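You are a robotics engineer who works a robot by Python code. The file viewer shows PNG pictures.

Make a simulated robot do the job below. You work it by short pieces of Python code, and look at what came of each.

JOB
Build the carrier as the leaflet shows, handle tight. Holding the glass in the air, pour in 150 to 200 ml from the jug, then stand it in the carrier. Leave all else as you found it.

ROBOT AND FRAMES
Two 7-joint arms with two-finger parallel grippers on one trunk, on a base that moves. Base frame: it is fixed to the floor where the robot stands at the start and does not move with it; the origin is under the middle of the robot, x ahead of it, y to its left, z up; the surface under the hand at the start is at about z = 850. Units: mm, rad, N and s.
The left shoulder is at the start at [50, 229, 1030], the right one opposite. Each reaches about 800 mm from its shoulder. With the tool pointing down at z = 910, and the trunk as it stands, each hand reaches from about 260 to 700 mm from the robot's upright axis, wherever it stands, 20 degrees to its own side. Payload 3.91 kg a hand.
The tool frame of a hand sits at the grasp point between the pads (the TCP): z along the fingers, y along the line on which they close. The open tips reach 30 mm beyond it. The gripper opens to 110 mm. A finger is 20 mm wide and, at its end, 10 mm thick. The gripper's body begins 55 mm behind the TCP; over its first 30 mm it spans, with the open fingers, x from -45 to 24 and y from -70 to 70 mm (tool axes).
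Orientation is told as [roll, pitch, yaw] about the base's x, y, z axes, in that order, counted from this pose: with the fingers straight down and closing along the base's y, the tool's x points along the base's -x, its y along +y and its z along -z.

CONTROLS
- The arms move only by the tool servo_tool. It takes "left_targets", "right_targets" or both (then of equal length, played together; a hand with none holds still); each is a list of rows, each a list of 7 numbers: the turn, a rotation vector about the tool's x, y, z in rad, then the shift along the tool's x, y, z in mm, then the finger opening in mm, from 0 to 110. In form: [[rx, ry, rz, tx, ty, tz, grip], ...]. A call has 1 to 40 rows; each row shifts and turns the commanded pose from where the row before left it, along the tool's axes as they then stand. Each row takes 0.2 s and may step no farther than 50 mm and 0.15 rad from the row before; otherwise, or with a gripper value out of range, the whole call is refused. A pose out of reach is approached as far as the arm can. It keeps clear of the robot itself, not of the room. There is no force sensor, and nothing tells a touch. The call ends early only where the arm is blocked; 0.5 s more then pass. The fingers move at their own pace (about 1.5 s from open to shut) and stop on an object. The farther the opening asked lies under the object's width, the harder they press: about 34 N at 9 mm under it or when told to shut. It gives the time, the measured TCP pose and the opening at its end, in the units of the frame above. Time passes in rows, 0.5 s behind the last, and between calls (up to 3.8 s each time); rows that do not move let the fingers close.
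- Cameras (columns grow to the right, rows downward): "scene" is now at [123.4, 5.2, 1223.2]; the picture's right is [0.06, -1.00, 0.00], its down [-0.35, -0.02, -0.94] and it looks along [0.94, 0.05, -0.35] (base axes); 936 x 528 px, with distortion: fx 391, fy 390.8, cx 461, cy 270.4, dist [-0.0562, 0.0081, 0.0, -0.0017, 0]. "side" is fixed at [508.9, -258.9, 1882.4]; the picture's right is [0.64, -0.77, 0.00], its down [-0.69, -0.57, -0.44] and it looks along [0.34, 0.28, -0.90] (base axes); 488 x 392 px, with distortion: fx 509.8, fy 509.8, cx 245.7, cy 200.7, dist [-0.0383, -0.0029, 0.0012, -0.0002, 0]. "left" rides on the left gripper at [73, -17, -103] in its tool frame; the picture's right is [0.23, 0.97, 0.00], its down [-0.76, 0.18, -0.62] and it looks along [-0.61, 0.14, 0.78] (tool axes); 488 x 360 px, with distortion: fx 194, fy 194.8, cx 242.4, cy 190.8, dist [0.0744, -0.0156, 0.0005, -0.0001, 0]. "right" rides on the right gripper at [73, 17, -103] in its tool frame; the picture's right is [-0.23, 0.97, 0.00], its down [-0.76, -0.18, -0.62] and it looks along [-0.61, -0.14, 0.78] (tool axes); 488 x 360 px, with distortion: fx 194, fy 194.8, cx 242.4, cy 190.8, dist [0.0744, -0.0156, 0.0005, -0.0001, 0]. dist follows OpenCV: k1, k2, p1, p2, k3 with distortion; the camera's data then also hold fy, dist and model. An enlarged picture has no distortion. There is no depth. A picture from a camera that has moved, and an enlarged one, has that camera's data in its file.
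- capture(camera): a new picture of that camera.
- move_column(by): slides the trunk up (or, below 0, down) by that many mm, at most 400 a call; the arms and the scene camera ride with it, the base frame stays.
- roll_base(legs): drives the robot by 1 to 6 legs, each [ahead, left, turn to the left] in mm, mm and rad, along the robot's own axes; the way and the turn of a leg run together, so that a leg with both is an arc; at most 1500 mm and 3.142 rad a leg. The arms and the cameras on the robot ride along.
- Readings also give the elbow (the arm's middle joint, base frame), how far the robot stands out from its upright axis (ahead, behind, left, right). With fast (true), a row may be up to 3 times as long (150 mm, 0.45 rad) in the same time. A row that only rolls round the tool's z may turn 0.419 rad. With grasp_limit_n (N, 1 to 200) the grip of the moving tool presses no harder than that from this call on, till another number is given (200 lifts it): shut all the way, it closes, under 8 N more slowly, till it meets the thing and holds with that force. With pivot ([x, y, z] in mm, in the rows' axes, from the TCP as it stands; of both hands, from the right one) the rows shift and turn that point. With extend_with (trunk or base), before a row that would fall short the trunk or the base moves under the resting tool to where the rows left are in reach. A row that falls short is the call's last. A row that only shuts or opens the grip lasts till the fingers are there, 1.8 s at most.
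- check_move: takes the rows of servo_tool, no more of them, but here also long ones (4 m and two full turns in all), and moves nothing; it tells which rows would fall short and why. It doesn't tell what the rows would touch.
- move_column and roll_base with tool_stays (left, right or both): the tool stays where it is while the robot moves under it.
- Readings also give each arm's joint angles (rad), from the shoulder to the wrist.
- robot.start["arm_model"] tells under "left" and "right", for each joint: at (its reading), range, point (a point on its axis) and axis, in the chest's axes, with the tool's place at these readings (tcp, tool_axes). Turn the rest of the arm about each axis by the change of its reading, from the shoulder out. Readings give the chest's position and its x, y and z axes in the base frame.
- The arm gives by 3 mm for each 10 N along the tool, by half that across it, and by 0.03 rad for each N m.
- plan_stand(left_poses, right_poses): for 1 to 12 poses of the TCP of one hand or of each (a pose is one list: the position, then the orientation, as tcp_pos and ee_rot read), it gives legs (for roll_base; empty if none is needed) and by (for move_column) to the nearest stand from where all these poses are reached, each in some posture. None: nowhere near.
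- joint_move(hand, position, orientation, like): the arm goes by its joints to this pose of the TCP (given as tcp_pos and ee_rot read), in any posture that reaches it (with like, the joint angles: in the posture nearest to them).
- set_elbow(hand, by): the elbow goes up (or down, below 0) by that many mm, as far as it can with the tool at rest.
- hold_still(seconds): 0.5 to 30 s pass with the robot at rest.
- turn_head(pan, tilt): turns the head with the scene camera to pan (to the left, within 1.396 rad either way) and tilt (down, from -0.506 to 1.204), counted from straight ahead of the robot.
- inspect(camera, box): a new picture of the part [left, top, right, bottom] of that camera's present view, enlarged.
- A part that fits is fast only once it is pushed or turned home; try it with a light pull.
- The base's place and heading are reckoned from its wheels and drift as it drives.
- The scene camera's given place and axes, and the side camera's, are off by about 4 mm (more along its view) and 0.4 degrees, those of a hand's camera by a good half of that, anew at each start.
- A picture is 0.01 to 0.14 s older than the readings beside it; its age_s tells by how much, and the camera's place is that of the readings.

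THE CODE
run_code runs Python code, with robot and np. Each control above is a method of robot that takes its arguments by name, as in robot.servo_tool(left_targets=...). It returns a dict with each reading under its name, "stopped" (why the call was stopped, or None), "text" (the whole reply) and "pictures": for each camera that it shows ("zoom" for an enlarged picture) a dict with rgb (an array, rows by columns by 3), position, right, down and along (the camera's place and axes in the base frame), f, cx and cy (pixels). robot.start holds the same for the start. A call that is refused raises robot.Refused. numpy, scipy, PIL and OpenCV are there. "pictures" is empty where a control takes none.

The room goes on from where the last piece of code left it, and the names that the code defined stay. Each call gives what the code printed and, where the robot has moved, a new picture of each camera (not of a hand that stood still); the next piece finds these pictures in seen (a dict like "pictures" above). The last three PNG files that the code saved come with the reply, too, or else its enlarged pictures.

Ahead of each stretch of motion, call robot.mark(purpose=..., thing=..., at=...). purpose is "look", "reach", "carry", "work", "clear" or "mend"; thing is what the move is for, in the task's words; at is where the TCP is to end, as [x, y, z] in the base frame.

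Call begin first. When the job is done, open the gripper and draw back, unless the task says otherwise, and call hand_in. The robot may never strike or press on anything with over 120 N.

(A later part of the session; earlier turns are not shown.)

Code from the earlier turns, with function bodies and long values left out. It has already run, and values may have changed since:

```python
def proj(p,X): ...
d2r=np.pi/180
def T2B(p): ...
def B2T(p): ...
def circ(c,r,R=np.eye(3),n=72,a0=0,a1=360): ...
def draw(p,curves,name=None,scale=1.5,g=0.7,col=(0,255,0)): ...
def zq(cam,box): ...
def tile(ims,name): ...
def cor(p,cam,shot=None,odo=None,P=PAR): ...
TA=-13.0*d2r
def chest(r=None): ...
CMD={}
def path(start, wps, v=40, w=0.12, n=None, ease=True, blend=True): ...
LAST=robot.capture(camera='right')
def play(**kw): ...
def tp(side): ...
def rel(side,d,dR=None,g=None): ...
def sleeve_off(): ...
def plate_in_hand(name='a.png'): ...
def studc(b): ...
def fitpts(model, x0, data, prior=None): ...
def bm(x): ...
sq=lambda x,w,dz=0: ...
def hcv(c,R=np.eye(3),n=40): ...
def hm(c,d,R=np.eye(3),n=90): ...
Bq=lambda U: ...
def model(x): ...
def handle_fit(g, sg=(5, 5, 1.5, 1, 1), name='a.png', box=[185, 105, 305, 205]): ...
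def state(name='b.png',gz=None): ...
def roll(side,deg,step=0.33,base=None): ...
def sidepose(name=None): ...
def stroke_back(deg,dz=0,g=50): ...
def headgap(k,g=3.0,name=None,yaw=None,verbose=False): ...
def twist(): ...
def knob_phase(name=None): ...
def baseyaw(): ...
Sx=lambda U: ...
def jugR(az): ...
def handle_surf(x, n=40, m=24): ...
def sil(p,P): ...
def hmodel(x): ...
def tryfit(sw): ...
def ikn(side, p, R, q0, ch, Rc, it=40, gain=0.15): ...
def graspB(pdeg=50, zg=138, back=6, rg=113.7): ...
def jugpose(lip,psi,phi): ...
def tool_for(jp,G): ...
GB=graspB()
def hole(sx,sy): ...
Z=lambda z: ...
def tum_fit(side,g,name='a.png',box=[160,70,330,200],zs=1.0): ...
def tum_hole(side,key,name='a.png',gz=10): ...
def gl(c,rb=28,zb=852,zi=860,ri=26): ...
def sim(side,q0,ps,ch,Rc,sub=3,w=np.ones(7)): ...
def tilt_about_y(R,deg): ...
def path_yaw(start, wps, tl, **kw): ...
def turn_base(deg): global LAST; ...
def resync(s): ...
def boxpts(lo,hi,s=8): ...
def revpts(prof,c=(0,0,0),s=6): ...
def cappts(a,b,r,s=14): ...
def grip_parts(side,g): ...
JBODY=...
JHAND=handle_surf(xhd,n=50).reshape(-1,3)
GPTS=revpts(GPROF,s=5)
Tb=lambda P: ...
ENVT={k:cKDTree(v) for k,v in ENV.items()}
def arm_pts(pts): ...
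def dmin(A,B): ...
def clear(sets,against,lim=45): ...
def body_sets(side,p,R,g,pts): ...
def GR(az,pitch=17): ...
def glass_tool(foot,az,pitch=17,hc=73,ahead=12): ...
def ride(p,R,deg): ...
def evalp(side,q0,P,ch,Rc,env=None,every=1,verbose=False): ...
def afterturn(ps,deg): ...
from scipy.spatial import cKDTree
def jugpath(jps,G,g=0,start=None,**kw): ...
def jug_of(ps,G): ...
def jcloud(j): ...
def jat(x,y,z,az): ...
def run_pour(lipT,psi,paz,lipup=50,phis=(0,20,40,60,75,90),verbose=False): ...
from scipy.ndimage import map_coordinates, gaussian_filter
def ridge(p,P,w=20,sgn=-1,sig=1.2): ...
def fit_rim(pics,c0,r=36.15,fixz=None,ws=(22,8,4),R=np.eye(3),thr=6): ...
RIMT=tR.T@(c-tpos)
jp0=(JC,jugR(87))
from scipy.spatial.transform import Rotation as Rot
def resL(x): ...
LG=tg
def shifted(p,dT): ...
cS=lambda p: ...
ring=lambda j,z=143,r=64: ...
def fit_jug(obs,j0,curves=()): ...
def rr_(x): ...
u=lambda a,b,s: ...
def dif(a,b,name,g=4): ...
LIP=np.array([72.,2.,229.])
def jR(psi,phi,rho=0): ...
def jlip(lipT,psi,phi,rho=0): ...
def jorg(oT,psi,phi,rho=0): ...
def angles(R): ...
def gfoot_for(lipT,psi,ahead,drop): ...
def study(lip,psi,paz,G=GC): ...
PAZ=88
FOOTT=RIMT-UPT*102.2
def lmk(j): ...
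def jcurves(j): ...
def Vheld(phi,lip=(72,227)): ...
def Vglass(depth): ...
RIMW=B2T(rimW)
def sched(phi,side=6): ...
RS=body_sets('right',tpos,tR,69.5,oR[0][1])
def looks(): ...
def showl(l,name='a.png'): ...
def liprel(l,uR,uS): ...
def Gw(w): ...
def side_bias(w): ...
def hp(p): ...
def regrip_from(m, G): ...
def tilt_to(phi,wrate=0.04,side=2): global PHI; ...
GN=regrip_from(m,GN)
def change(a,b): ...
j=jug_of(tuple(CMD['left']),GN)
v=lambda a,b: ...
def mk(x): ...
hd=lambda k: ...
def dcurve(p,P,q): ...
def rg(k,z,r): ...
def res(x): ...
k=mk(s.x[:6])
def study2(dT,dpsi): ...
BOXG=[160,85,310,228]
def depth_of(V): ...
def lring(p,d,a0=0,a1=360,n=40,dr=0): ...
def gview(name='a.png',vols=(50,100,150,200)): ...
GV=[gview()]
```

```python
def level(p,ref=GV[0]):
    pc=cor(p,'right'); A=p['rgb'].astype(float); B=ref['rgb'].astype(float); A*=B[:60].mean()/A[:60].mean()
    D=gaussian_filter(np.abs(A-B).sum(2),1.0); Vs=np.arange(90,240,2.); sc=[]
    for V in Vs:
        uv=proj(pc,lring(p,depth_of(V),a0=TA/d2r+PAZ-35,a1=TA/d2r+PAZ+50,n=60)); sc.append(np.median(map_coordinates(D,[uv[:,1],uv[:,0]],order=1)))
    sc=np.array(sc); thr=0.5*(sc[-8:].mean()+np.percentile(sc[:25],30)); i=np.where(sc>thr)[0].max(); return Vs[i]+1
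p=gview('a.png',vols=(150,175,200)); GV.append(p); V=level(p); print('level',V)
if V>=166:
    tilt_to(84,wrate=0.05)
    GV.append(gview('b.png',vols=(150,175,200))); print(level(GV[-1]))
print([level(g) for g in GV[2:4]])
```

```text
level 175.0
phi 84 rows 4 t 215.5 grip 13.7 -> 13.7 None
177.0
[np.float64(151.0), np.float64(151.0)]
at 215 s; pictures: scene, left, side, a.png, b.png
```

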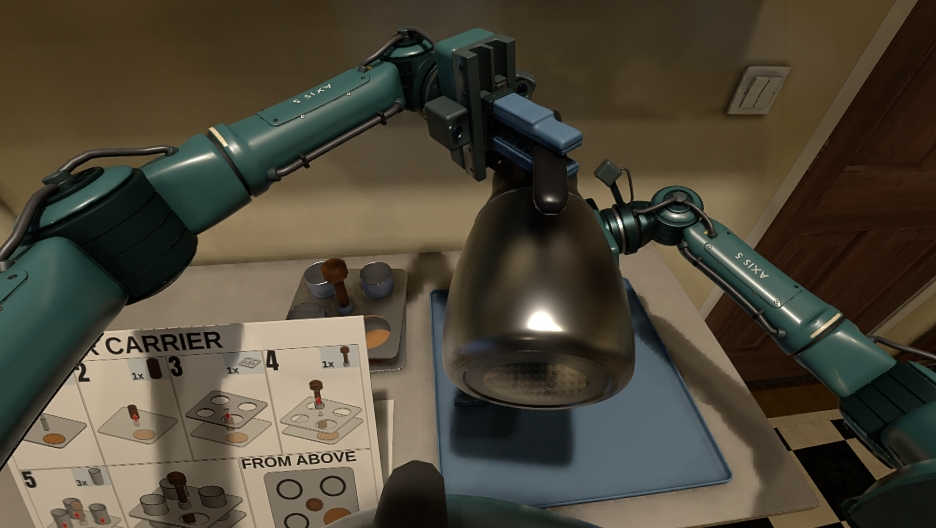

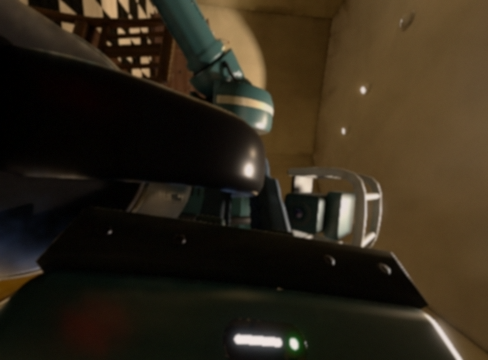

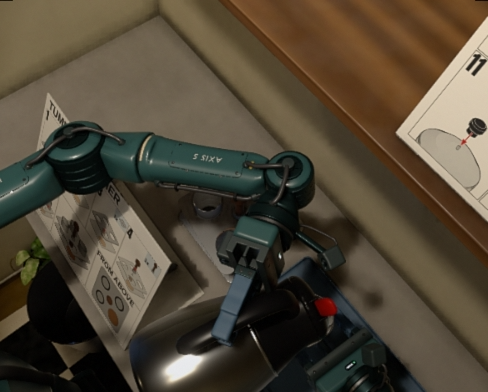

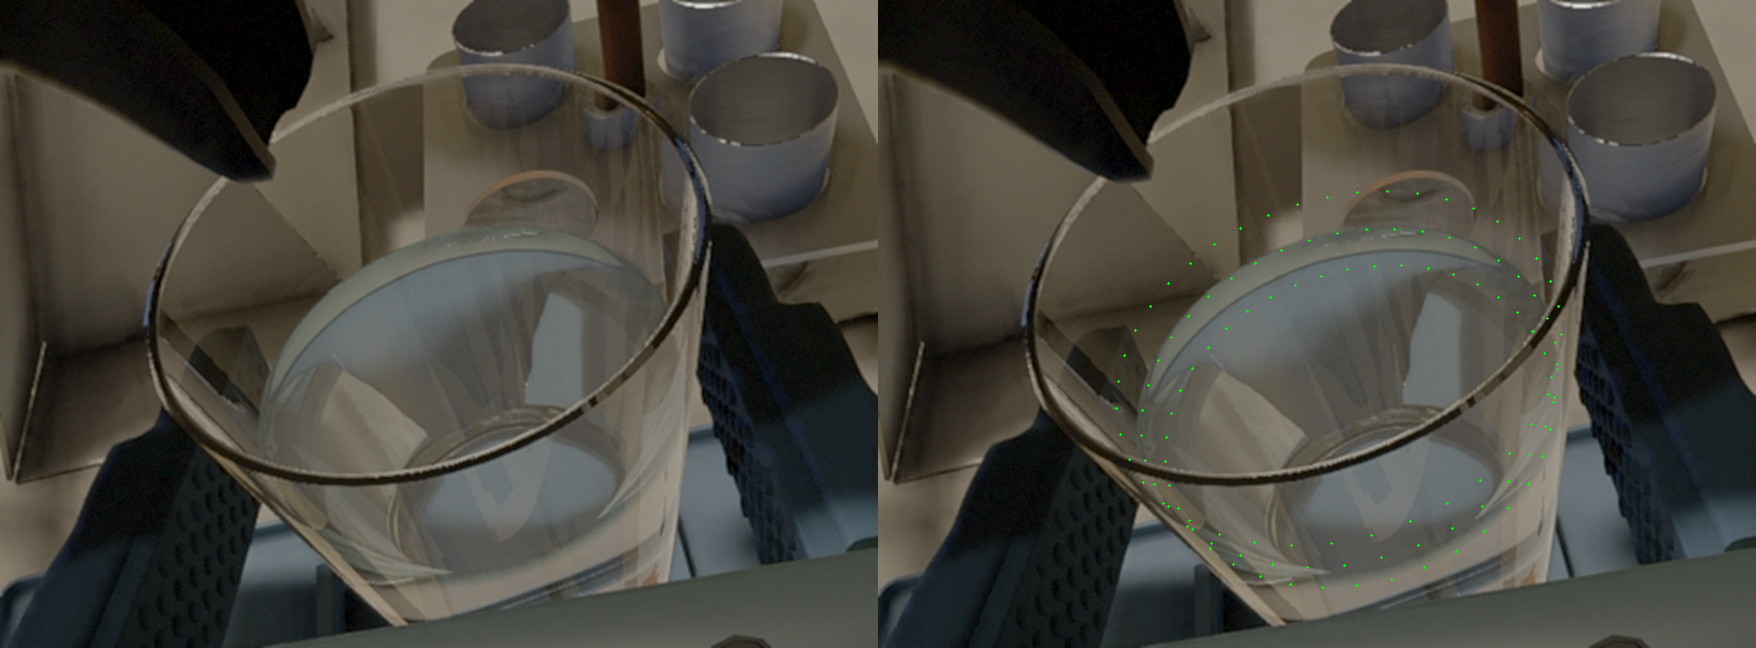

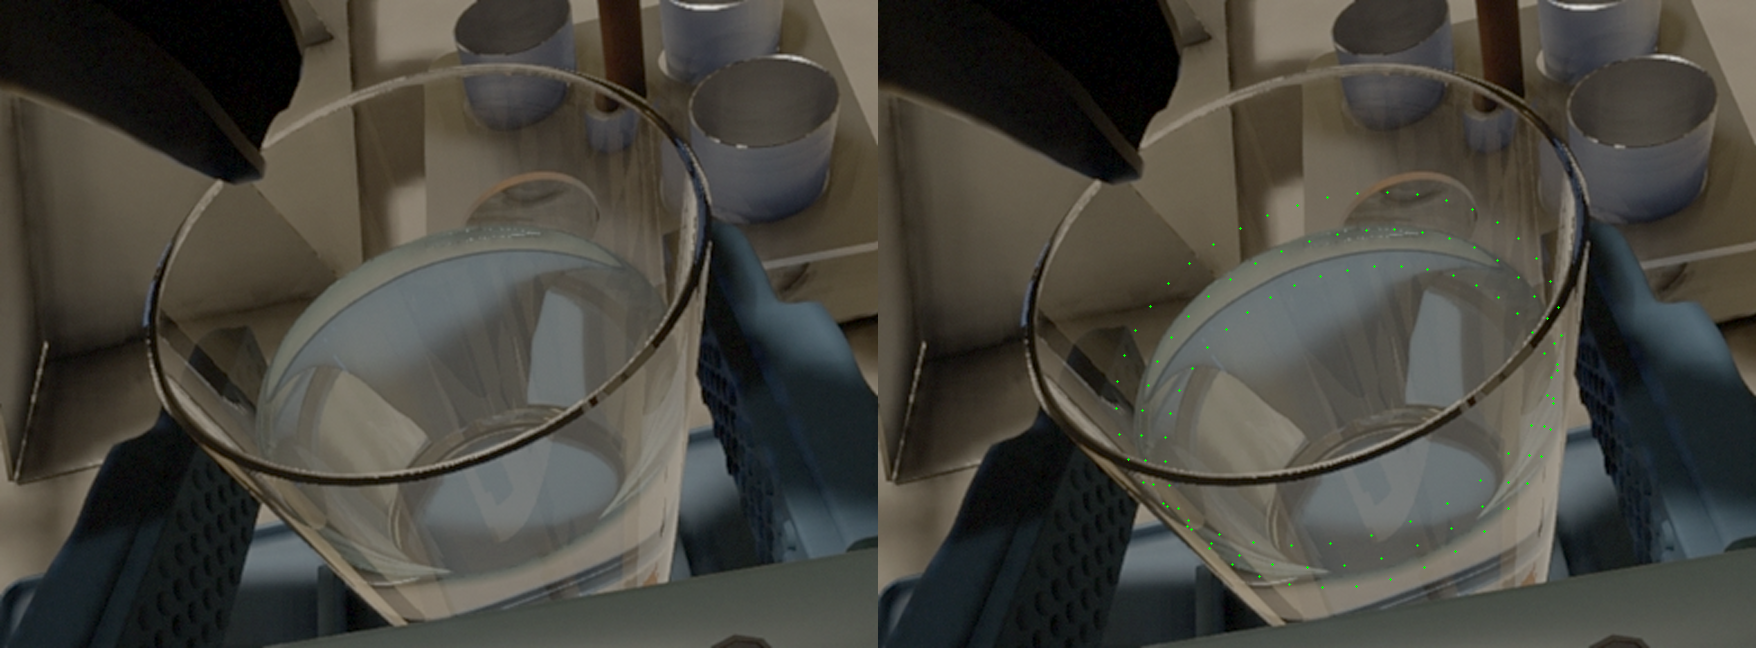

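```python
pT,RT=tool_for(j,GN); GK=(k[1].T@(pT-k[0]),k[1].T@RT); print(GK,Rot.from_matrix(GB[1].T@GK[1]).as_rotvec()/d2r)
jc=jug_of(tuple(CMD['left']),GK); print(B2T(jc[0]+jc[1]@LIP)-RIMW)
home=np.array([862.7,474,850.])
jps=[jlip(RIMW+[-18,5,30],-12,65,0),jlip(RIMW+[-40,12,48],-10,40,0),jlip(RIMW+[-62,45,85],-2,20,1),jorg([712,80,1055],18,16,2),jorg([790,240,1090],46,16,2),jorg([822,375,1088],70,16,2),jorg([850,448,1030],84,15,2),jorg(home+[-3,-14,60],87,12,2)]
PJ=jugpath(jps,GK,0,tuple(CMD['left']),w=0.085,v=26); print(len(PJ))
r,oo=evalp('left',LAST['left_joint angles'],PJ,*chest(),ENVT); print(r)
print({kk:min(round(dmin(jcloud(jug_of(p,GK)),ENVT[kk])) for p in PJ) for kk in ENVT})
for i in range(0,26,3):
    LS=body_sets('left',PJ[i][0],PJ[i][1],14,oo[i][1]); LS['jug']=jcloud(jug_of(PJ[i],GK)); print(i,round(float(np.degrees(np.arccos(jug_of(PJ[i],GK)[1][2,2])))),clear(LS,RS),end='; ')
X=np.array([jug_of(p,GK)[0]+jug_of(p,GK)[1]@np.array([0,0,90]) for p in [CMD['left'],CMD['left']]+PJ+[PJ[-1]]]); print('acc',(np.linalg.norm(np.diff(X,2,axis=0),axis=1)/0.04).round())
```

```text
(array([-110.14,    2.89,  141.36]), array([[-0.04, -1.  , -0.06],
       [-0.75,  0.07, -0.66],
       [ 0.66,  0.02, -0.75]])) [-3.29  1.22  2.46]
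[-11.23   2.94  22.53]
43
{'q': array([ 1.62,  0.94, -1.85,  1.48, -1.65,  0.61,  0.53]), 'marg': array([1.08, 0.43, 0.72, 0.32, 1.22, 0.32, 2.47]), 'err': np.float64(0.1), 'er': np.float64(0.0), 'dq': array([0.05, 0.05, 0.04, 0.1 , 0.1 , 0.08, 0.07]), 'q6min': np.float64(0.61), 'elbow': array([ 474.,  551., 1281.]), 'worst': {}, 'n': 43}
{'leaf': 21, 'carr': 51, 'tray': 100, 'wall': 70, 'shelf': 101}
0 81 {'jug-rF': 36, 'jug-rB': 37, 'jug-glass': 23, 'jug-cam': 42}; 3 67 {'jug-rF': 38, 'jug-glass': 24}; 6 53 {'jug-rF': 41, 'jug-glass': 28}; 9 39 {'jug-glass': 42}; 12 25 {}; 15 19 {}; 18 17 {'jug-rF': 14, 'jug-glass': 17}; 21 16 {'jug-glass': 30}; 24 16 {}; acc [142. 134.  18.  20.  21.  18.   7.  29.  52.  70.  45.  24.  75. 127.  93. 263. 221. 140.  58.  26. 107. 188. 180. 124.  87.  57.  49.  71.  52.  46.  24.
  32.  59.  92. 236. 171. 241. 238.  65.  69.  65. 118. 261. 284.]
at 215 s; pictures: none, as the robot has not moved
```

```python
jps=[jlip(RIMW+[-16,5,30],-12,65,0),jlip(RIMW+[-28,12,48],-10,40,0),jlip(RIMW+[-25,55,95],0,20,1),jorg([735,80,1055],20,16,2),jorg([797,240,1090],47,16,2),jorg([824,375,1088],70,16,2),jorg([850,448,1030],84,15,2),jorg(home+[-3,-14,60],87,12,2)]
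PJ=jugpath(jps,GK,0,tuple(CMD['left']),w=0.085,v=26)
P2=[tuple(CMD['right'])]*4+path(CMD['right'],[rel('right',[40,-45,-10],g=0)],n=10); P2=P2+[P2[-1]]*(len(PJ)-len(P2))
r,oo=evalp('left',LAST['left_joint angles'],PJ,*chest(),ENVT); r2,o2=evalp('right',LAST['right_joint angles'],P2,*chest(),ENVT,every=8); print(len(PJ),r['err'],r['worst'],r2['err'],r2['worst'])
cl={kk:min(round(dmin(jcloud(jug_of(p,GK)),ENVT[kk])) for p in PJ) for kk in ENVT}; print(cl)
mn=99
for i in range(0,26,2):
    LS=body_sets('left',PJ[i][0],PJ[i][1],14,oo[i][1]); LS['jug']=jcloud(jug_of(PJ[i],GK)); R2=body_sets('right',P2[i][0],P2[i][1],70,o2[i][1]); R2['glass']=GPTS+P2[i][0]+P2[i][1]@FOOTT
    c=clear(LS,R2); print(i,c,end='; '); mn=min([mn]+list(c.values()))
if mn>=20 and min(cl.values())>=30 and len(PJ)<=80:
    robot.mark(purpose='carry',thing='jug back to its place',at=list(map(float,LG[0])))
    play(left=PJ,right=P2)
```

```text
42 0.1 {} 0.0 {}
{'leaf': 30, 'carr': 50, 'tray': 107, 'wall': 70, 'shelf': 98}
0 {'jug-rF': 34, 'jug-rB': 37, 'jug-glass': 22}; 2 {'jug-rF': 35, 'jug-glass': 22}; 4 {'jug-rF': 38, 'jug-glass': 24}; 6 {'jug-rF': 44, 'jug-glass': 30}; 8 {}; 10 {}; 12 {}; 14 {}; 16 {}; 18 {}; 20 {}; 22 {}; 24 {}; left t 225.3 T [ 856.43  383.28 1074.5 ] err [-1.21  1.61  3.32] rot err(deg) [-0.23 -0.45  0.11] grip 14.9 
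  q [ 1.62  0.97 -1.79  1.51 -1.66  0.66  0.53] elbow [ 466.  557. 1266.] chest [ 252.1   19.  1260.7]
right t 225.3 T [ 781.73 -107.09 1069.6 ] err [0.31 1.46 0.09] rot err(deg) [-0.29  0.13 -0.38] grip 69.6 
  q [ 0.77  0.74 -0.63  1.28 -0.98  1.33 -1.37] elbow [ 477. -350. 1104.] chest [ 252.1   19.  1260.7]
at 225 s; pictures: scene, right, left, side
```

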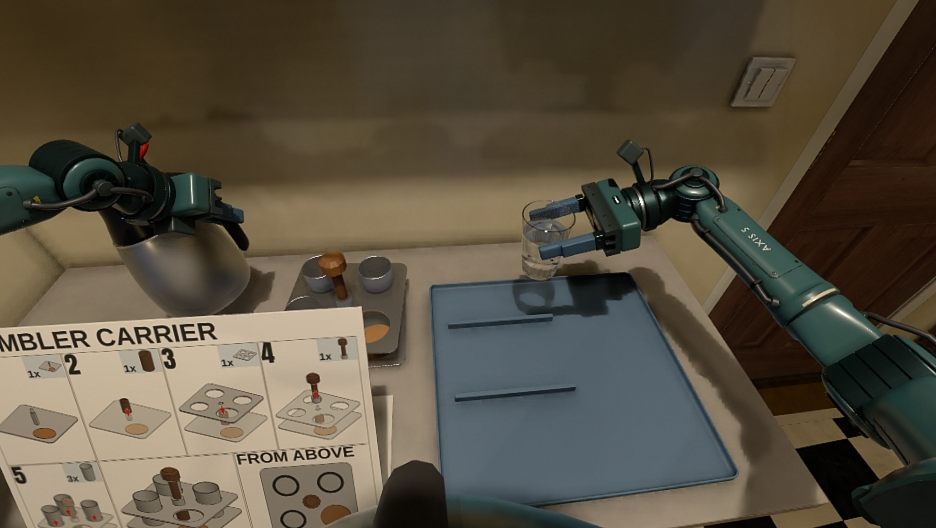

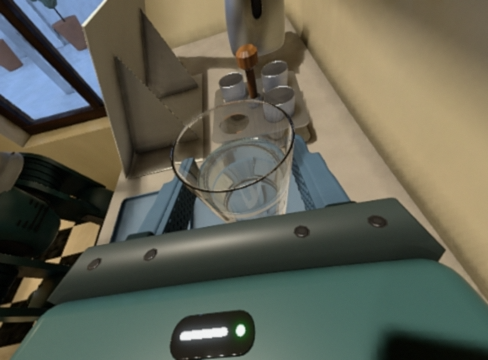

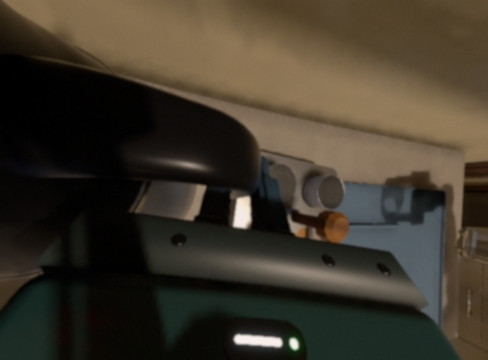

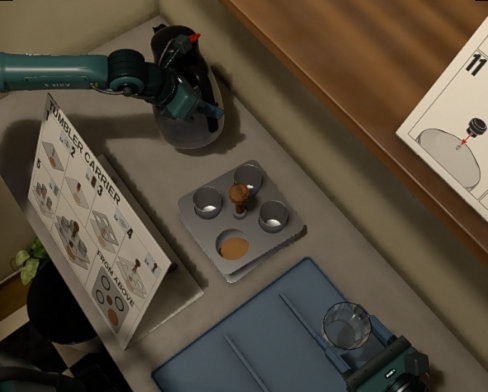

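```python
j=jug_of(tuple(CMD['left']),GK)
sd=zq('side',[125,15,245,160]); sc_=zq('scene',[85,110,275,325]); pg=zq('scene',[505,190,600,290]); rj=zq('right',[190,0,320,110])
a=draw(cS(sd),jcurves(j)+[ring(j,8,71.5),hd(j)],None,1.6,g=0.5); b=draw(cor(sc_,'scene'),jcurves(j)+[ring(j,8,71.5)],None,1.1,g=0.5); tile([a,b],'a.png')
draw(cor(rj,'right'),[ring(j,8,71.5),ring(j,2,66),hd(j)],'b.png',1.8,g=0.5)
tpo,tRo=tp('right')[:2]; pgc=cor(pg,'scene'); rs=fit_rim([pgc],tpo+tRo@RIMT,ws=(14,6,3))
a=draw(pgc,[],None,1.4,g=0.6); b=draw(pgc,[circ(rs,36.15)]+[circ(rs-Z(depth_of(V)),35.1-depth_of(V)*.0998) for V in (150,200)]+[circ(rs-Z(102.2),27)],None,1.4,g=0.6); tile([a,b],'c.png')
```

```text
[ 781.6  -94.5 1095. ] res 0.29 67
at 225 s; pictures: a.png, b.png
```

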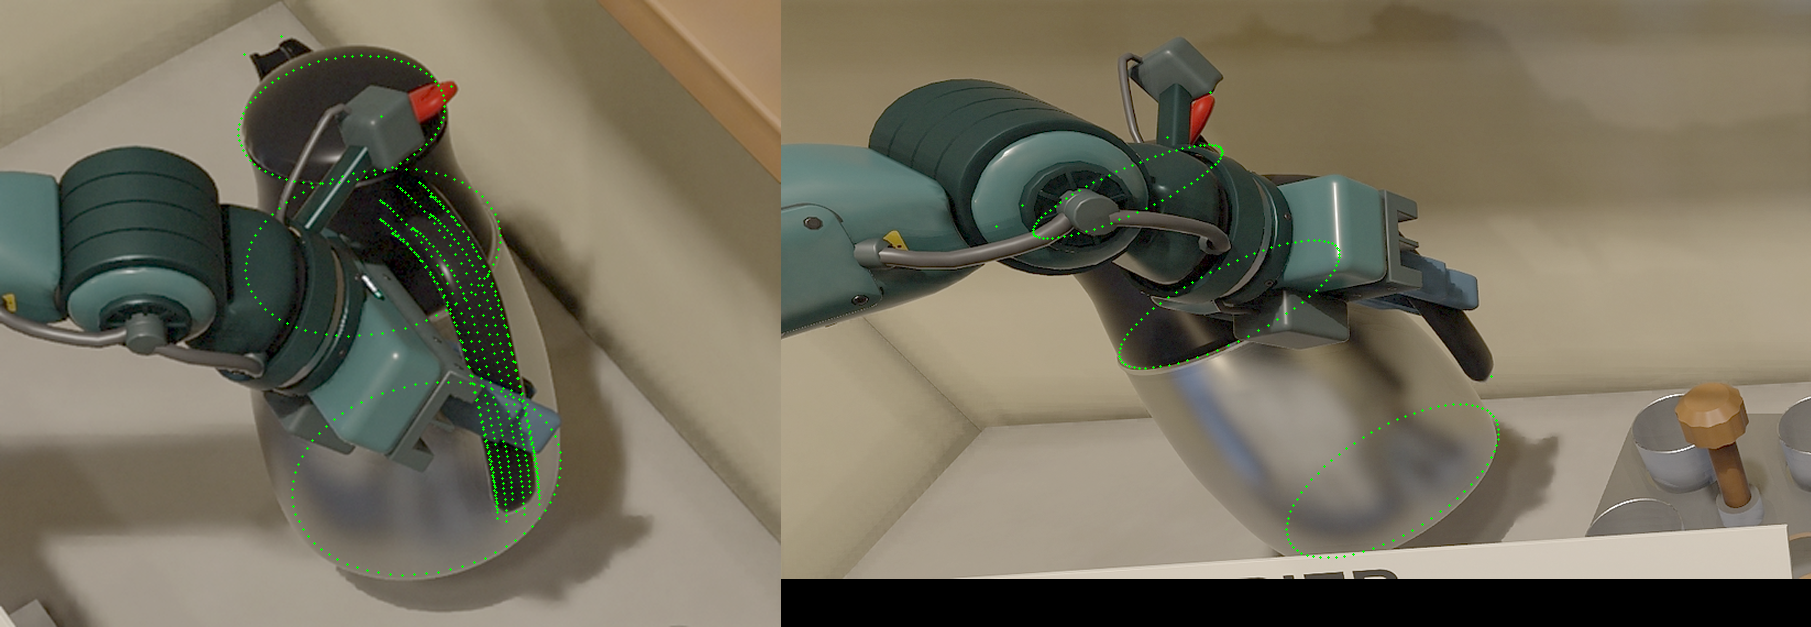

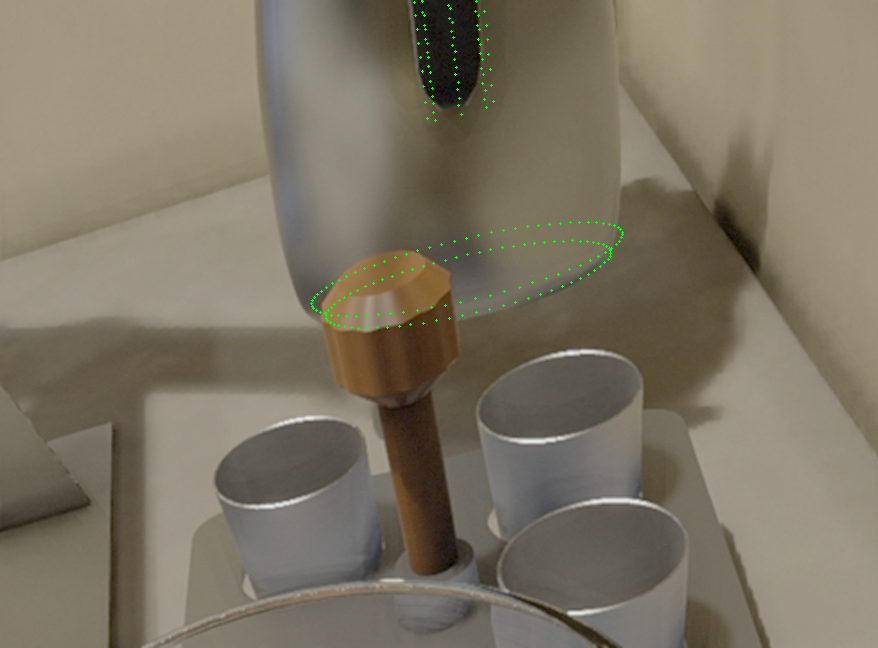

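```python
tK=tool_for(jorg(home+[-1,0,0],87,0,0),GK); print(B2T(tK[0]),B2T(LG[0]),Rot.from_matrix(LG[1].T@tK[1]).as_rotvec()/d2r)
jps=[jorg(home+[-1,-3,16],87,3,0.5),jorg(home+[-1,0,-1.0],87,-0.7,0)]
P=jugpath(jps[:1],GK,0,tuple(CMD['left']),w=0.05,v=16)[:-1]; P+=jugpath(jps,GK,0,P[-1],w=0.025,v=6); print(len(P),[round(p[0][2]) for p in P])
r,oo=evalp('left',LAST['left_joint angles'],P,*chest(),ENVT); print(r['worst'],r['elbow'])
if r['worst'].get('lA-leaf',99)>=12:
    play(left=P)
    sd=zq('side',[140,35,260,175]); rj=zq('right',[190,0,320,110])
    a=draw(cS(sd),jcurves(jp0)+[ring(jp0,8,71.5)],None,1.6,g=0.5); b=draw(cor(rj,'right'),[ring(jp0,2,66)],None,1.6,g=0.5); tile([a,b],'a.png')
```

```text
[853.05 364.17 991.36] [849.7  359.51 994.21] [-3.42  1.15  2.3 ]
12 [1065, 1054, 1041, 1028, 1018, 1016, 1011, 1005, 1000, 995, 991, 989]
{'lA-leaf': 16} [ 495.  533. 1240.]
left t 227.9 T [851.01 364.07 995.5 ] err [-1.95  1.62  6.5 ] rot err(deg) [ 0.14 -0.76 -0.1 ] grip 14.9 
  q [ 1.54  0.86 -1.93  1.55 -2.2   0.63  0.94] elbow [ 492.  536. 1249.] chest [ 249.8   18.  1260.2]
at 228 s; pictures: scene, left, side, a.png
```

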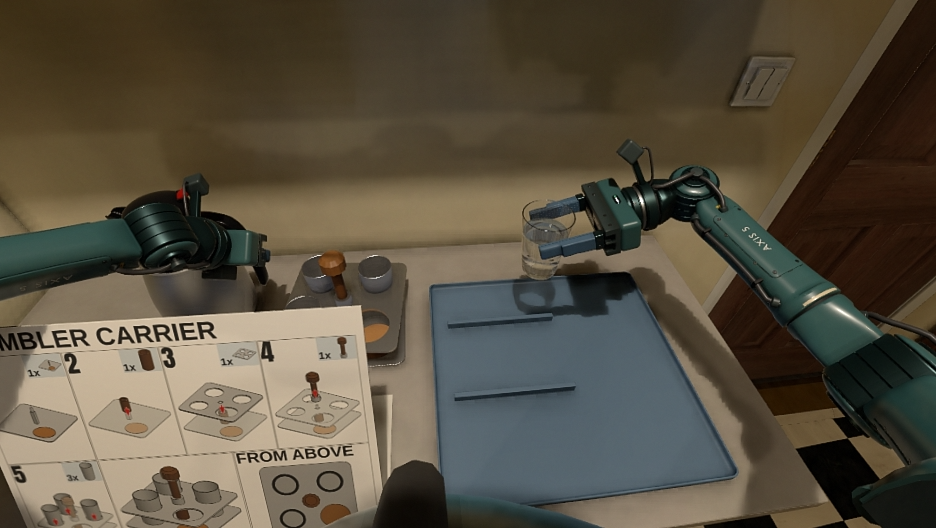

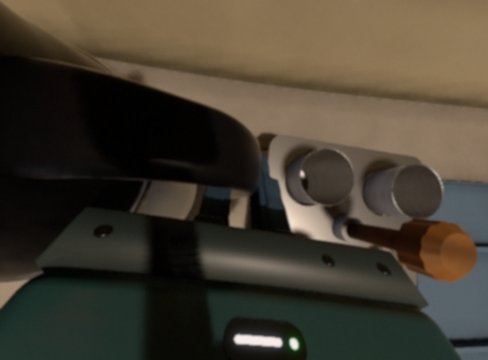

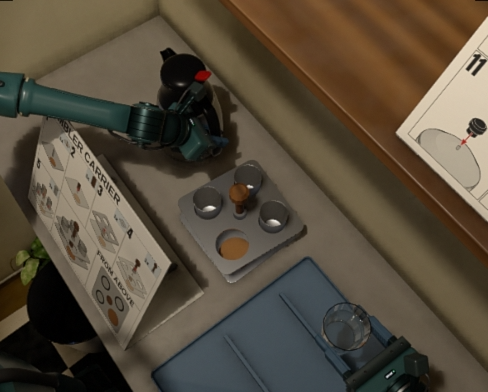

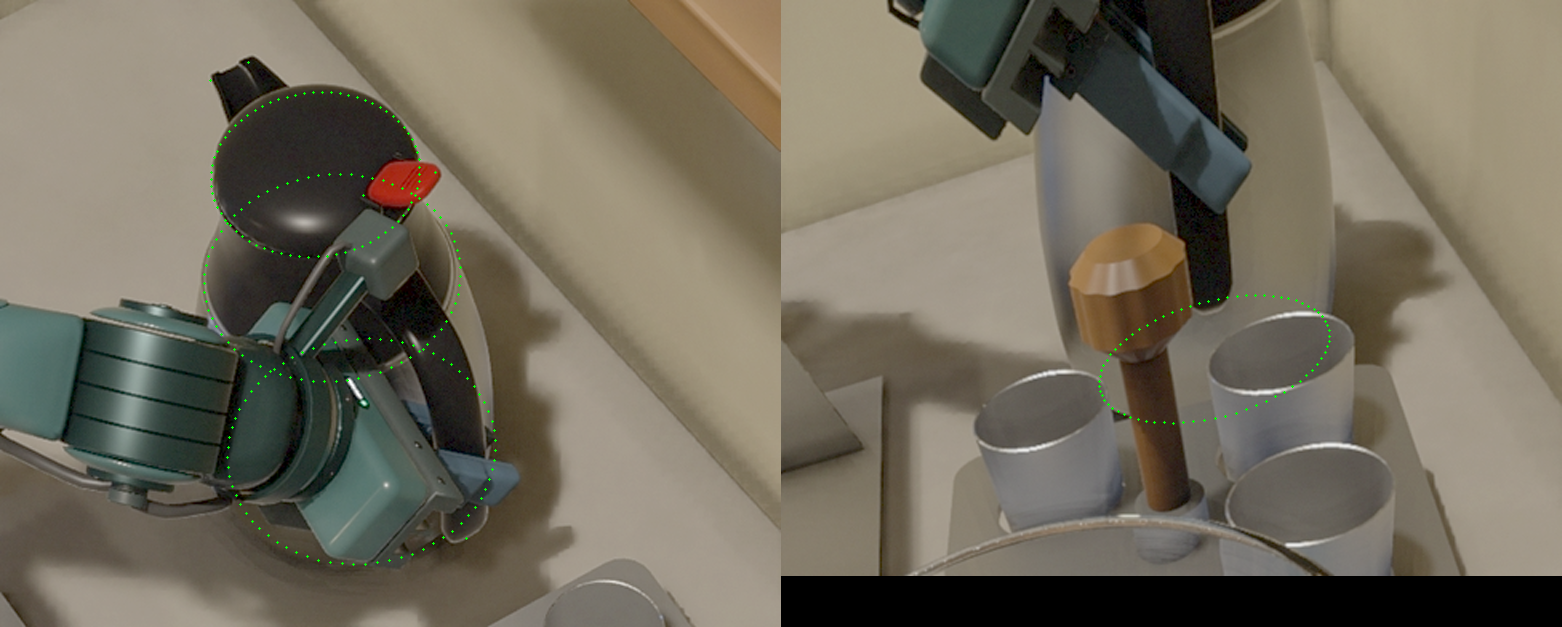

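View /tmp/c.png

```text
The path /tmp/c.png does not exist. Please provide a valid path.
```

```python
p0,R0_,_=CMD['left']; s0=(p0+Z(4),R0_,35)
e1=(s0[0]-R0_[:,2]*65,R0_,35); e2=(s0[0]-R0_[:,2]*125+Z(25),R0_,45)
P=[(s0[0],R0_,0),s0]+path(s0,[e1,e2],v=30)
r,oo=evalp('left',LAST['left_joint angles'],P,*chest(),ENVT); print(r['worst'],r['err'],B2T(e2[0]))
JT={'body':cKDTree(JBODY@jp0[1].T+jp0[0]),'hand':cKDTree(JHAND@jp0[1].T+jp0[0])}
off=T2B([-0.5,1.6,1]); print([clear(body_sets('left',p[0]+off,p[1],p[2],o_[1]),JT,15) for p,o_ in list(zip(P,oo))[1:6]])
robot.mark(purpose='clear',thing='jug',at=list(map(float,e2[0])))
play(left=P)
a=draw(pgc,[],None,1.4,g=0.6); b=draw(pgc,[circ(rs,36.15)]+[circ(rs-Z(depth_of(V)),35.1-depth_of(V)*.0998) for V in (150,200)]+[circ(rs-Z(102.2),27)],None,1.4,g=0.6); tile([a,b],'a.png')
```

```text
{'lA-leaf': 21, 'lF-carr': 44, 'lB-leaf': 42} 0.1 [ 771.28  372.81 1112.05]
[{'lF-body': 9, 'lF-hand': 8, 'lB-body': 3, 'lB-hand': 9}, {'lF-body': 11, 'lF-hand': 8, 'lB-body': 6, 'lB-hand': 15}, {'lF-hand': 9, 'lB-body': 15}, {}, {}]
left t 231.4 T [ 771.04  374.85 1113.7 ] err [-0.24  2.04  1.65] rot err(deg) [ 0.24 -0.02  0.07] grip 44.9 
  q [ 1.77  1.15 -1.83  1.96 -2.05  0.93  0.85] elbow [ 419.  580. 1285.] chest [ 250.5   18.3 1263.9]
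at 231 s; pictures: scene, left, side
```

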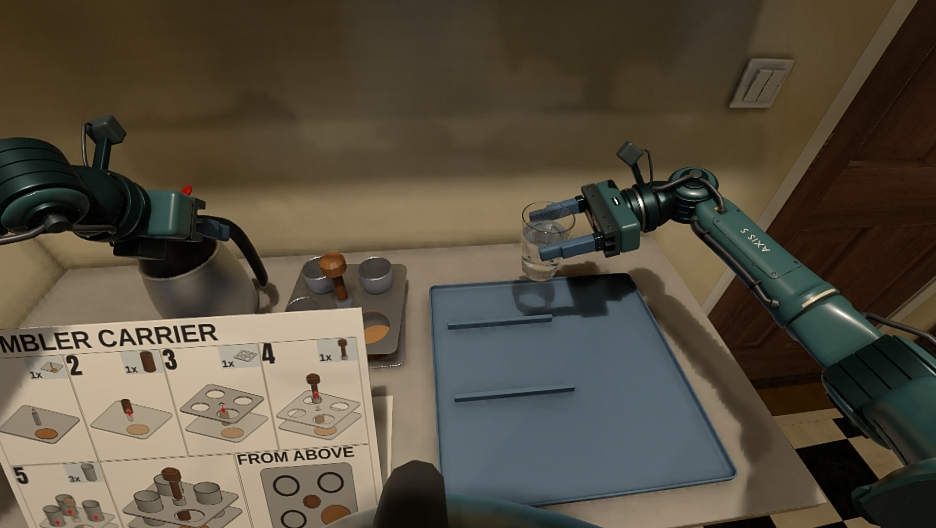

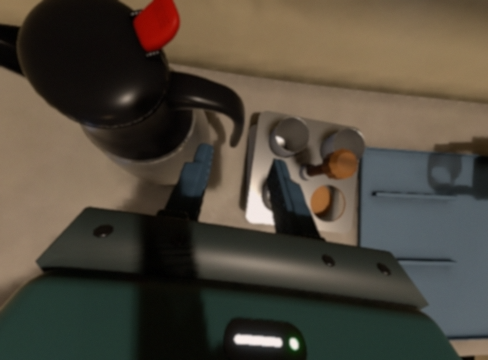

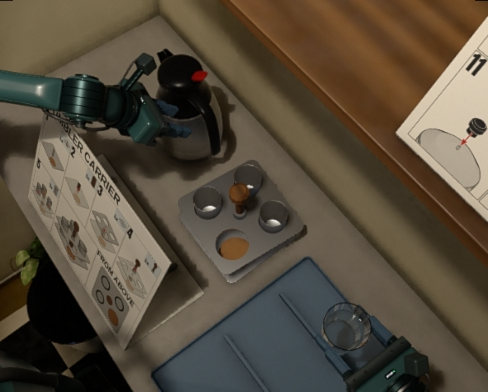

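```python
pg=zq('scene',[505,190,600,290]); pgc=cor(pg,'scene'); tpo,tRo=tp('right')[:2]; rs=fit_rim([pgc],tpo+tRo@RIMT,ws=(14,6,3))
a=draw(pgc,[],None,1.6,g=0.6); b=draw(pgc,[circ(rs,36.15)]+[circ(rs-Z(depth_of(V)),35.1-depth_of(V)*.0998) for V in (150,200)]+[circ(rs-Z(102.2),27)],None,1.6,g=0.6); tile([a[:,400:1100],b[:,400:1100]],'a.png')
p=zq('right',BOXG); c=fit_rim([cor(p,'right')],tpo+tRo@RIMT,ws=(8,4,3)); print('rim in tool',tRo.T@(c-tpo),RIMT)
ph=zq('left',[290,165,365,240]); psd=zq('side',[200,215,270,280]); psc=zq('scene',[335,290,410,365])
H0=T2B([760.9,181,906])
ims=[draw(cor(ph,'left'),[circ(H0,34.4)],None,1.2,g=0.6),draw(cS(psd),[circ(H0,34.4)],None,1.2,g=0.6),draw(cor(psc,'scene'),[circ(H0,34.4)],None,0.8,g=0.6)]; tile(ims,'b.png')
```

```text
[ 780.6  -95.1 1095.6] res 0.3 66
[ 782.9  -95.2 1096.4] res 1.59 69
rim in tool [29.08  0.3   3.57] [28.48  0.24  4.27]
at 231 s; pictures: a.png, b.png
```

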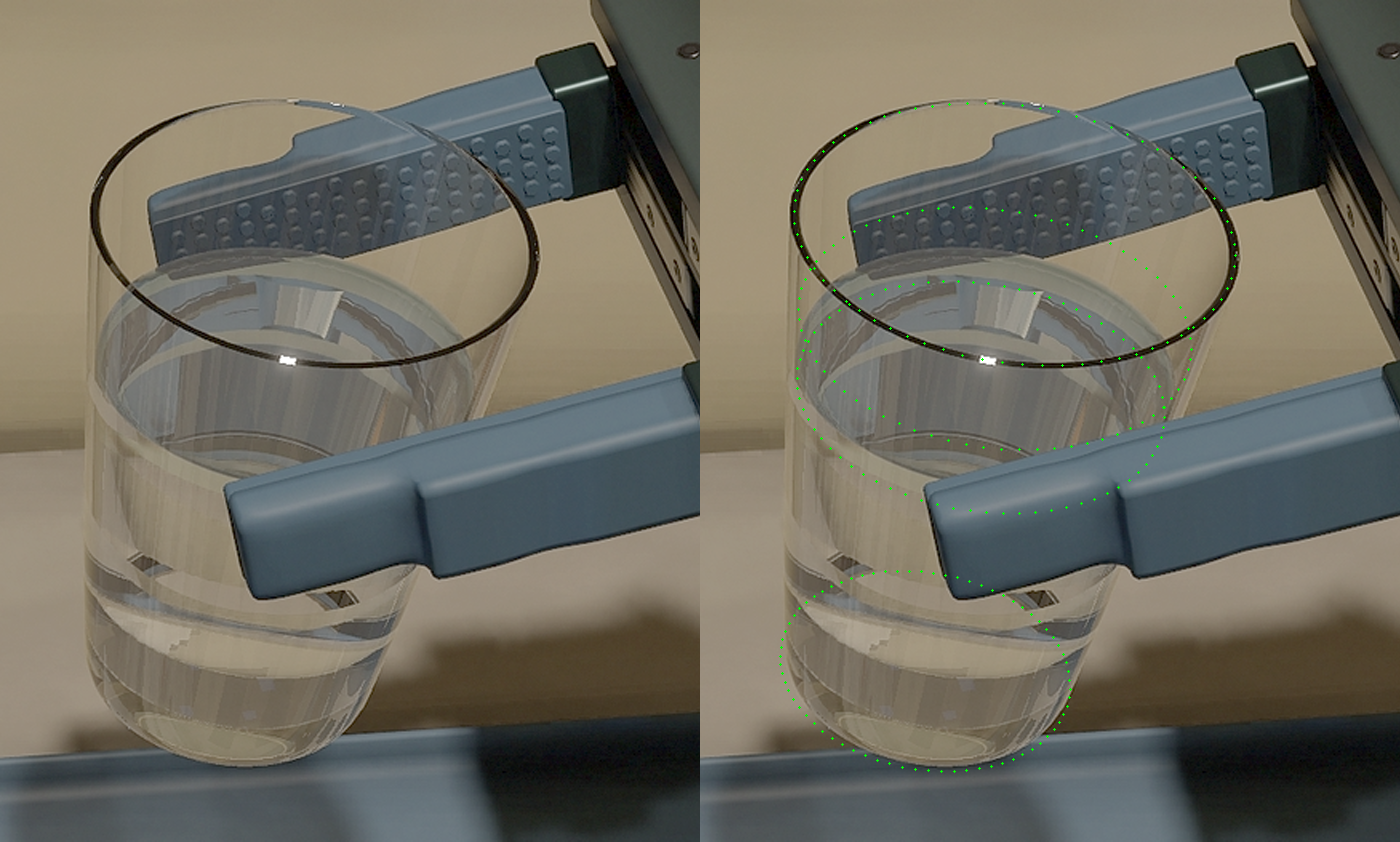

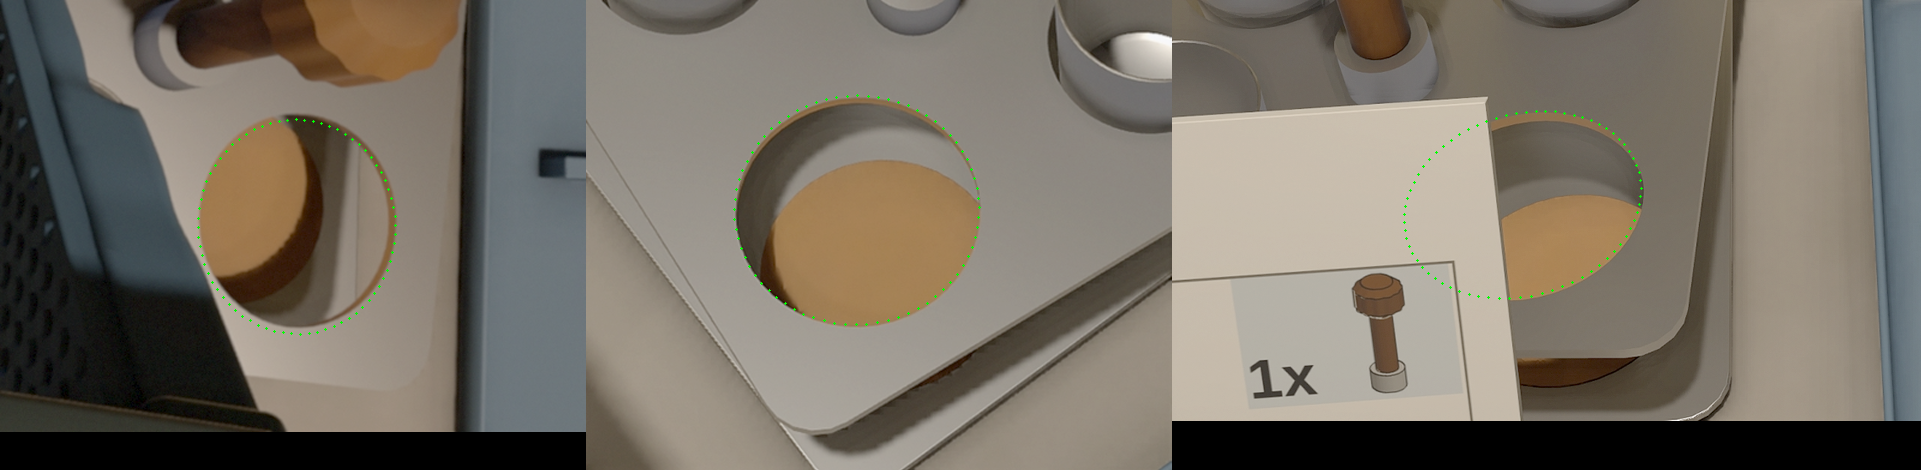

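```python
CAZ=75
def gpose(footT,az=CAZ):
    R=glass_tool(T2B(footT),az)[1]; return (T2B(footT)-R@FOOTT,R,0)
HX=np.array([761.3,181.0])
P=path(CMD['right'],[gpose([765,70,960],80),gpose([761,160,934],76),gpose([*HX,922])],v=24,w=0.06); print(len(P))
r,o2=evalp('right',LAST['right_joint angles'],P,*chest(),ENVT); print(r)
print([round(dmin(GPTS+p[0]+p[1]@FOOTT,ENVT['carr'])) for p in P[-7:]])
X=np.array([p[0] for p in [CMD['right']]*2+P+[P[-1]]]); print('acc',(np.linalg.norm(np.diff(X,2,axis=0),axis=1)/0.04).round())
robot.mark(purpose='carry',thing='glass into the carrier',at=list(map(float,gpose([*HX,856.5])[0])))
if min(r['worst'].values(),default=99)>=12: play(right=P)
```

```text
14
{'q': array([ 0.73,  0.31, -0.99,  1.43, -1.53,  0.57, -0.91]), 'marg': array([1.86, 0.72, 1.58, 0.98, 1.33, 0.71, 1.64]), 'err': np.float64(0.1), 'er': np.float64(0.0), 'dq': array([0.02, 0.05, 0.04, 0.05, 0.06, 0.07, 0.04]), 'q6min': np.float64(0.57), 'elbow': array([ 507., -227., 1047.]), 'worst': {'rF-carr': 26}, 'n': 14}
[61, 49, 43, 37, 29, 18, 12]
acc [264. 263.  53.  10.   9.   8.   7.   6.   7.  12.  23.  38. 147. 218. 224.]
right t 234.7 T [758.45 168.43 998.3 ] err [ 0.33 -0.9   0.09] rot err(deg) [ 0.15  0.12 -0.28] grip 69.6 
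  q [ 0.72  0.31 -0.99  1.43 -1.53  0.56 -0.91] elbow [ 506. -228. 1048.] chest [ 250.5   18.4 1263.9]
at 235 s; pictures: scene, right, side
```

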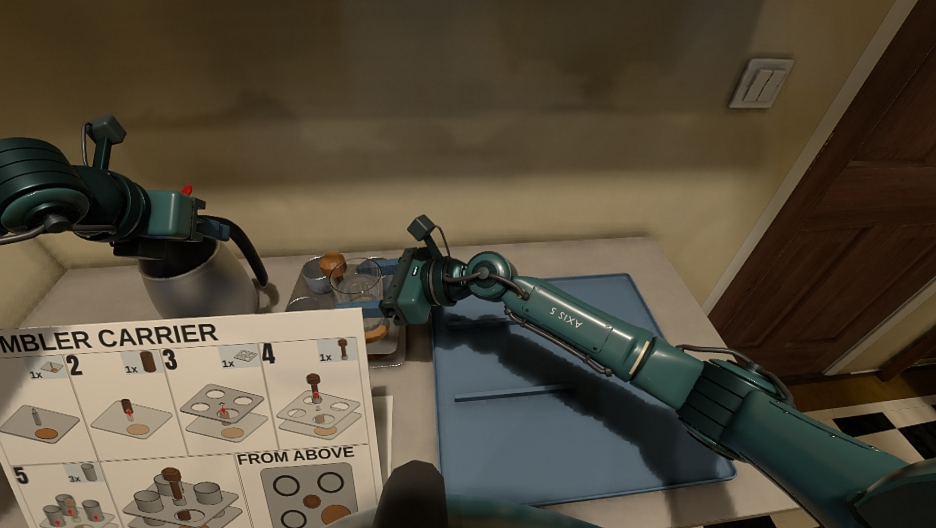

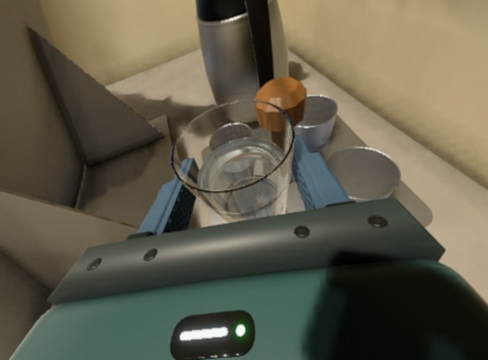

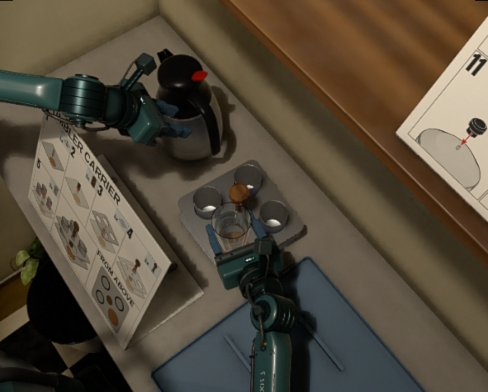

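```python
tpo,tRo=tp('right')[:2]; rw=tpo+tRo@RIMT; print(B2T(rw))
psd=zq('side',[195,190,275,275]); psc=zq('scene',[320,245,410,365]); ph=zq('left',[290,160,385,245])
Sd=cS(psd); Sc=cor(psc,'scene'); Lc=cor(ph,'left')
rs=[fit_rim([c_],rw,fixz=rw[2],ws=(12,6,3)) for c_ in (Sd,Sc,Lc)]
ims=[draw(c_,[circ(H0,34.4),circ(r_,36.15),circ(r_-Z(102.2),27)],None,s_,g=0.6) for c_,r_,s_ in zip((Sd,Sc,Lc),rs,(1.7,1.3,1.7))]
tile([ims[0],ims[1][:,250:1000]],'a.png'); tile([ims[2]],'b.png')
```

```text
[ 764.07  181.12 1025.34]
[ 762.2  180.2 1025.3] res 0.29 66
[ 760.3  180.  1025.3] res 0.27 71
[ 764.1  182.5 1025.3] res 0.62 52
at 235 s; pictures: a.png, b.png
```

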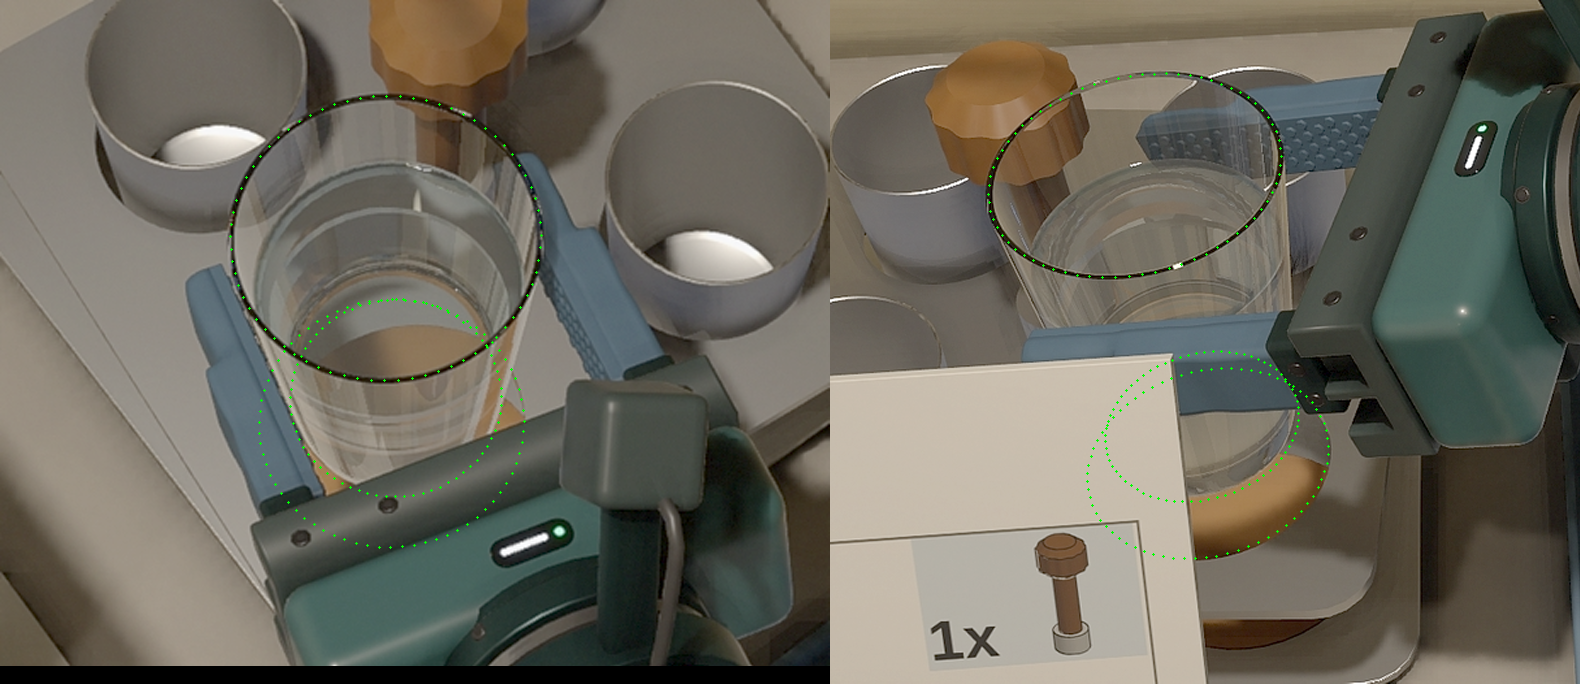

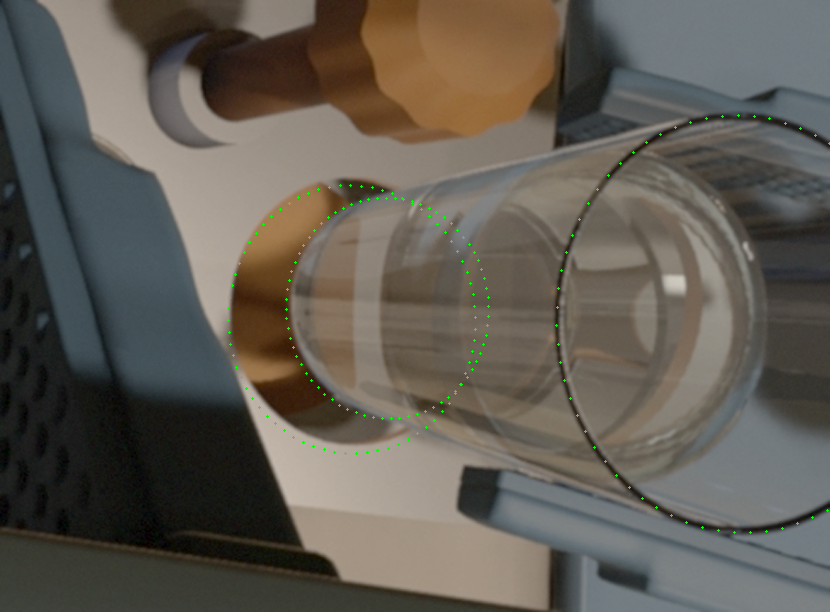

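```python
a_=rel('right',[-0.5,1.0,-15],g=0); b_=rel('right',[-0.5,1.0,-67.3],g=0)
zs_=[-8,-20,-33,-45,-54,-60,-64,-66.3,-67.3]
P=[rel('right',[-0.5*min(1,-z/15),1.0*min(1,-z/15),z],g=0) for z in zs_]
r,o2=evalp('right',LAST['right_joint angles'],P,*chest(),ENVT); print(r['worst'])
play(right=P)
tpo,tRo=tp('right')[:2]; rw=tpo+tRo@RIMT; print(B2T(rw))
psd=zq('side',[195,200,275,285]); psc=zq('scene',[320,255,410,375]); ph=zq('left',[280,155,375,240]); p=zq('right',BOXG)
Sd=cS(psd); Sc=cor(psc,'scene'); Lc=cor(ph,'left')
rs=[fit_rim([c_],rw,ws=(12,6,3)) for c_ in (Sd,Sc,Lc)]; c=fit_rim([cor(p,'right')],rw,ws=(8,4,3)); print(tRo.T@(c-tpo))
tile([draw(Sd,[],None,1.5,g=0.6),draw(Lc,[],None,1.6,g=0.6)],'a.png')
```

```text
{'rF-carr': 7, 'rB-carr': 9, 'rB-tray': 37}
right t 236.8 T [758.03 173.36 936.2 ] err [0.41 3.03 5.29] rot err(deg) [ 0.34  0.16 -0.24] grip 69.7 
  q [ 0.63  0.23 -0.93  1.24 -1.4   0.58 -1.22] elbow [ 487. -202. 1022.] chest [ 250.5   17.3 1263.8]
[764.08 183.26 961.99]
[762.9 184.  959. ] res 0.21 71
[760.4 182.7 962.9] res 0.39 50
[762.8 185.4 964.7] res 0.64 61
[764.1 183.4 961.7] res 0.55 49
[28.25  0.2   4.45]
at 237 s; pictures: scene, right, side, a.png
```

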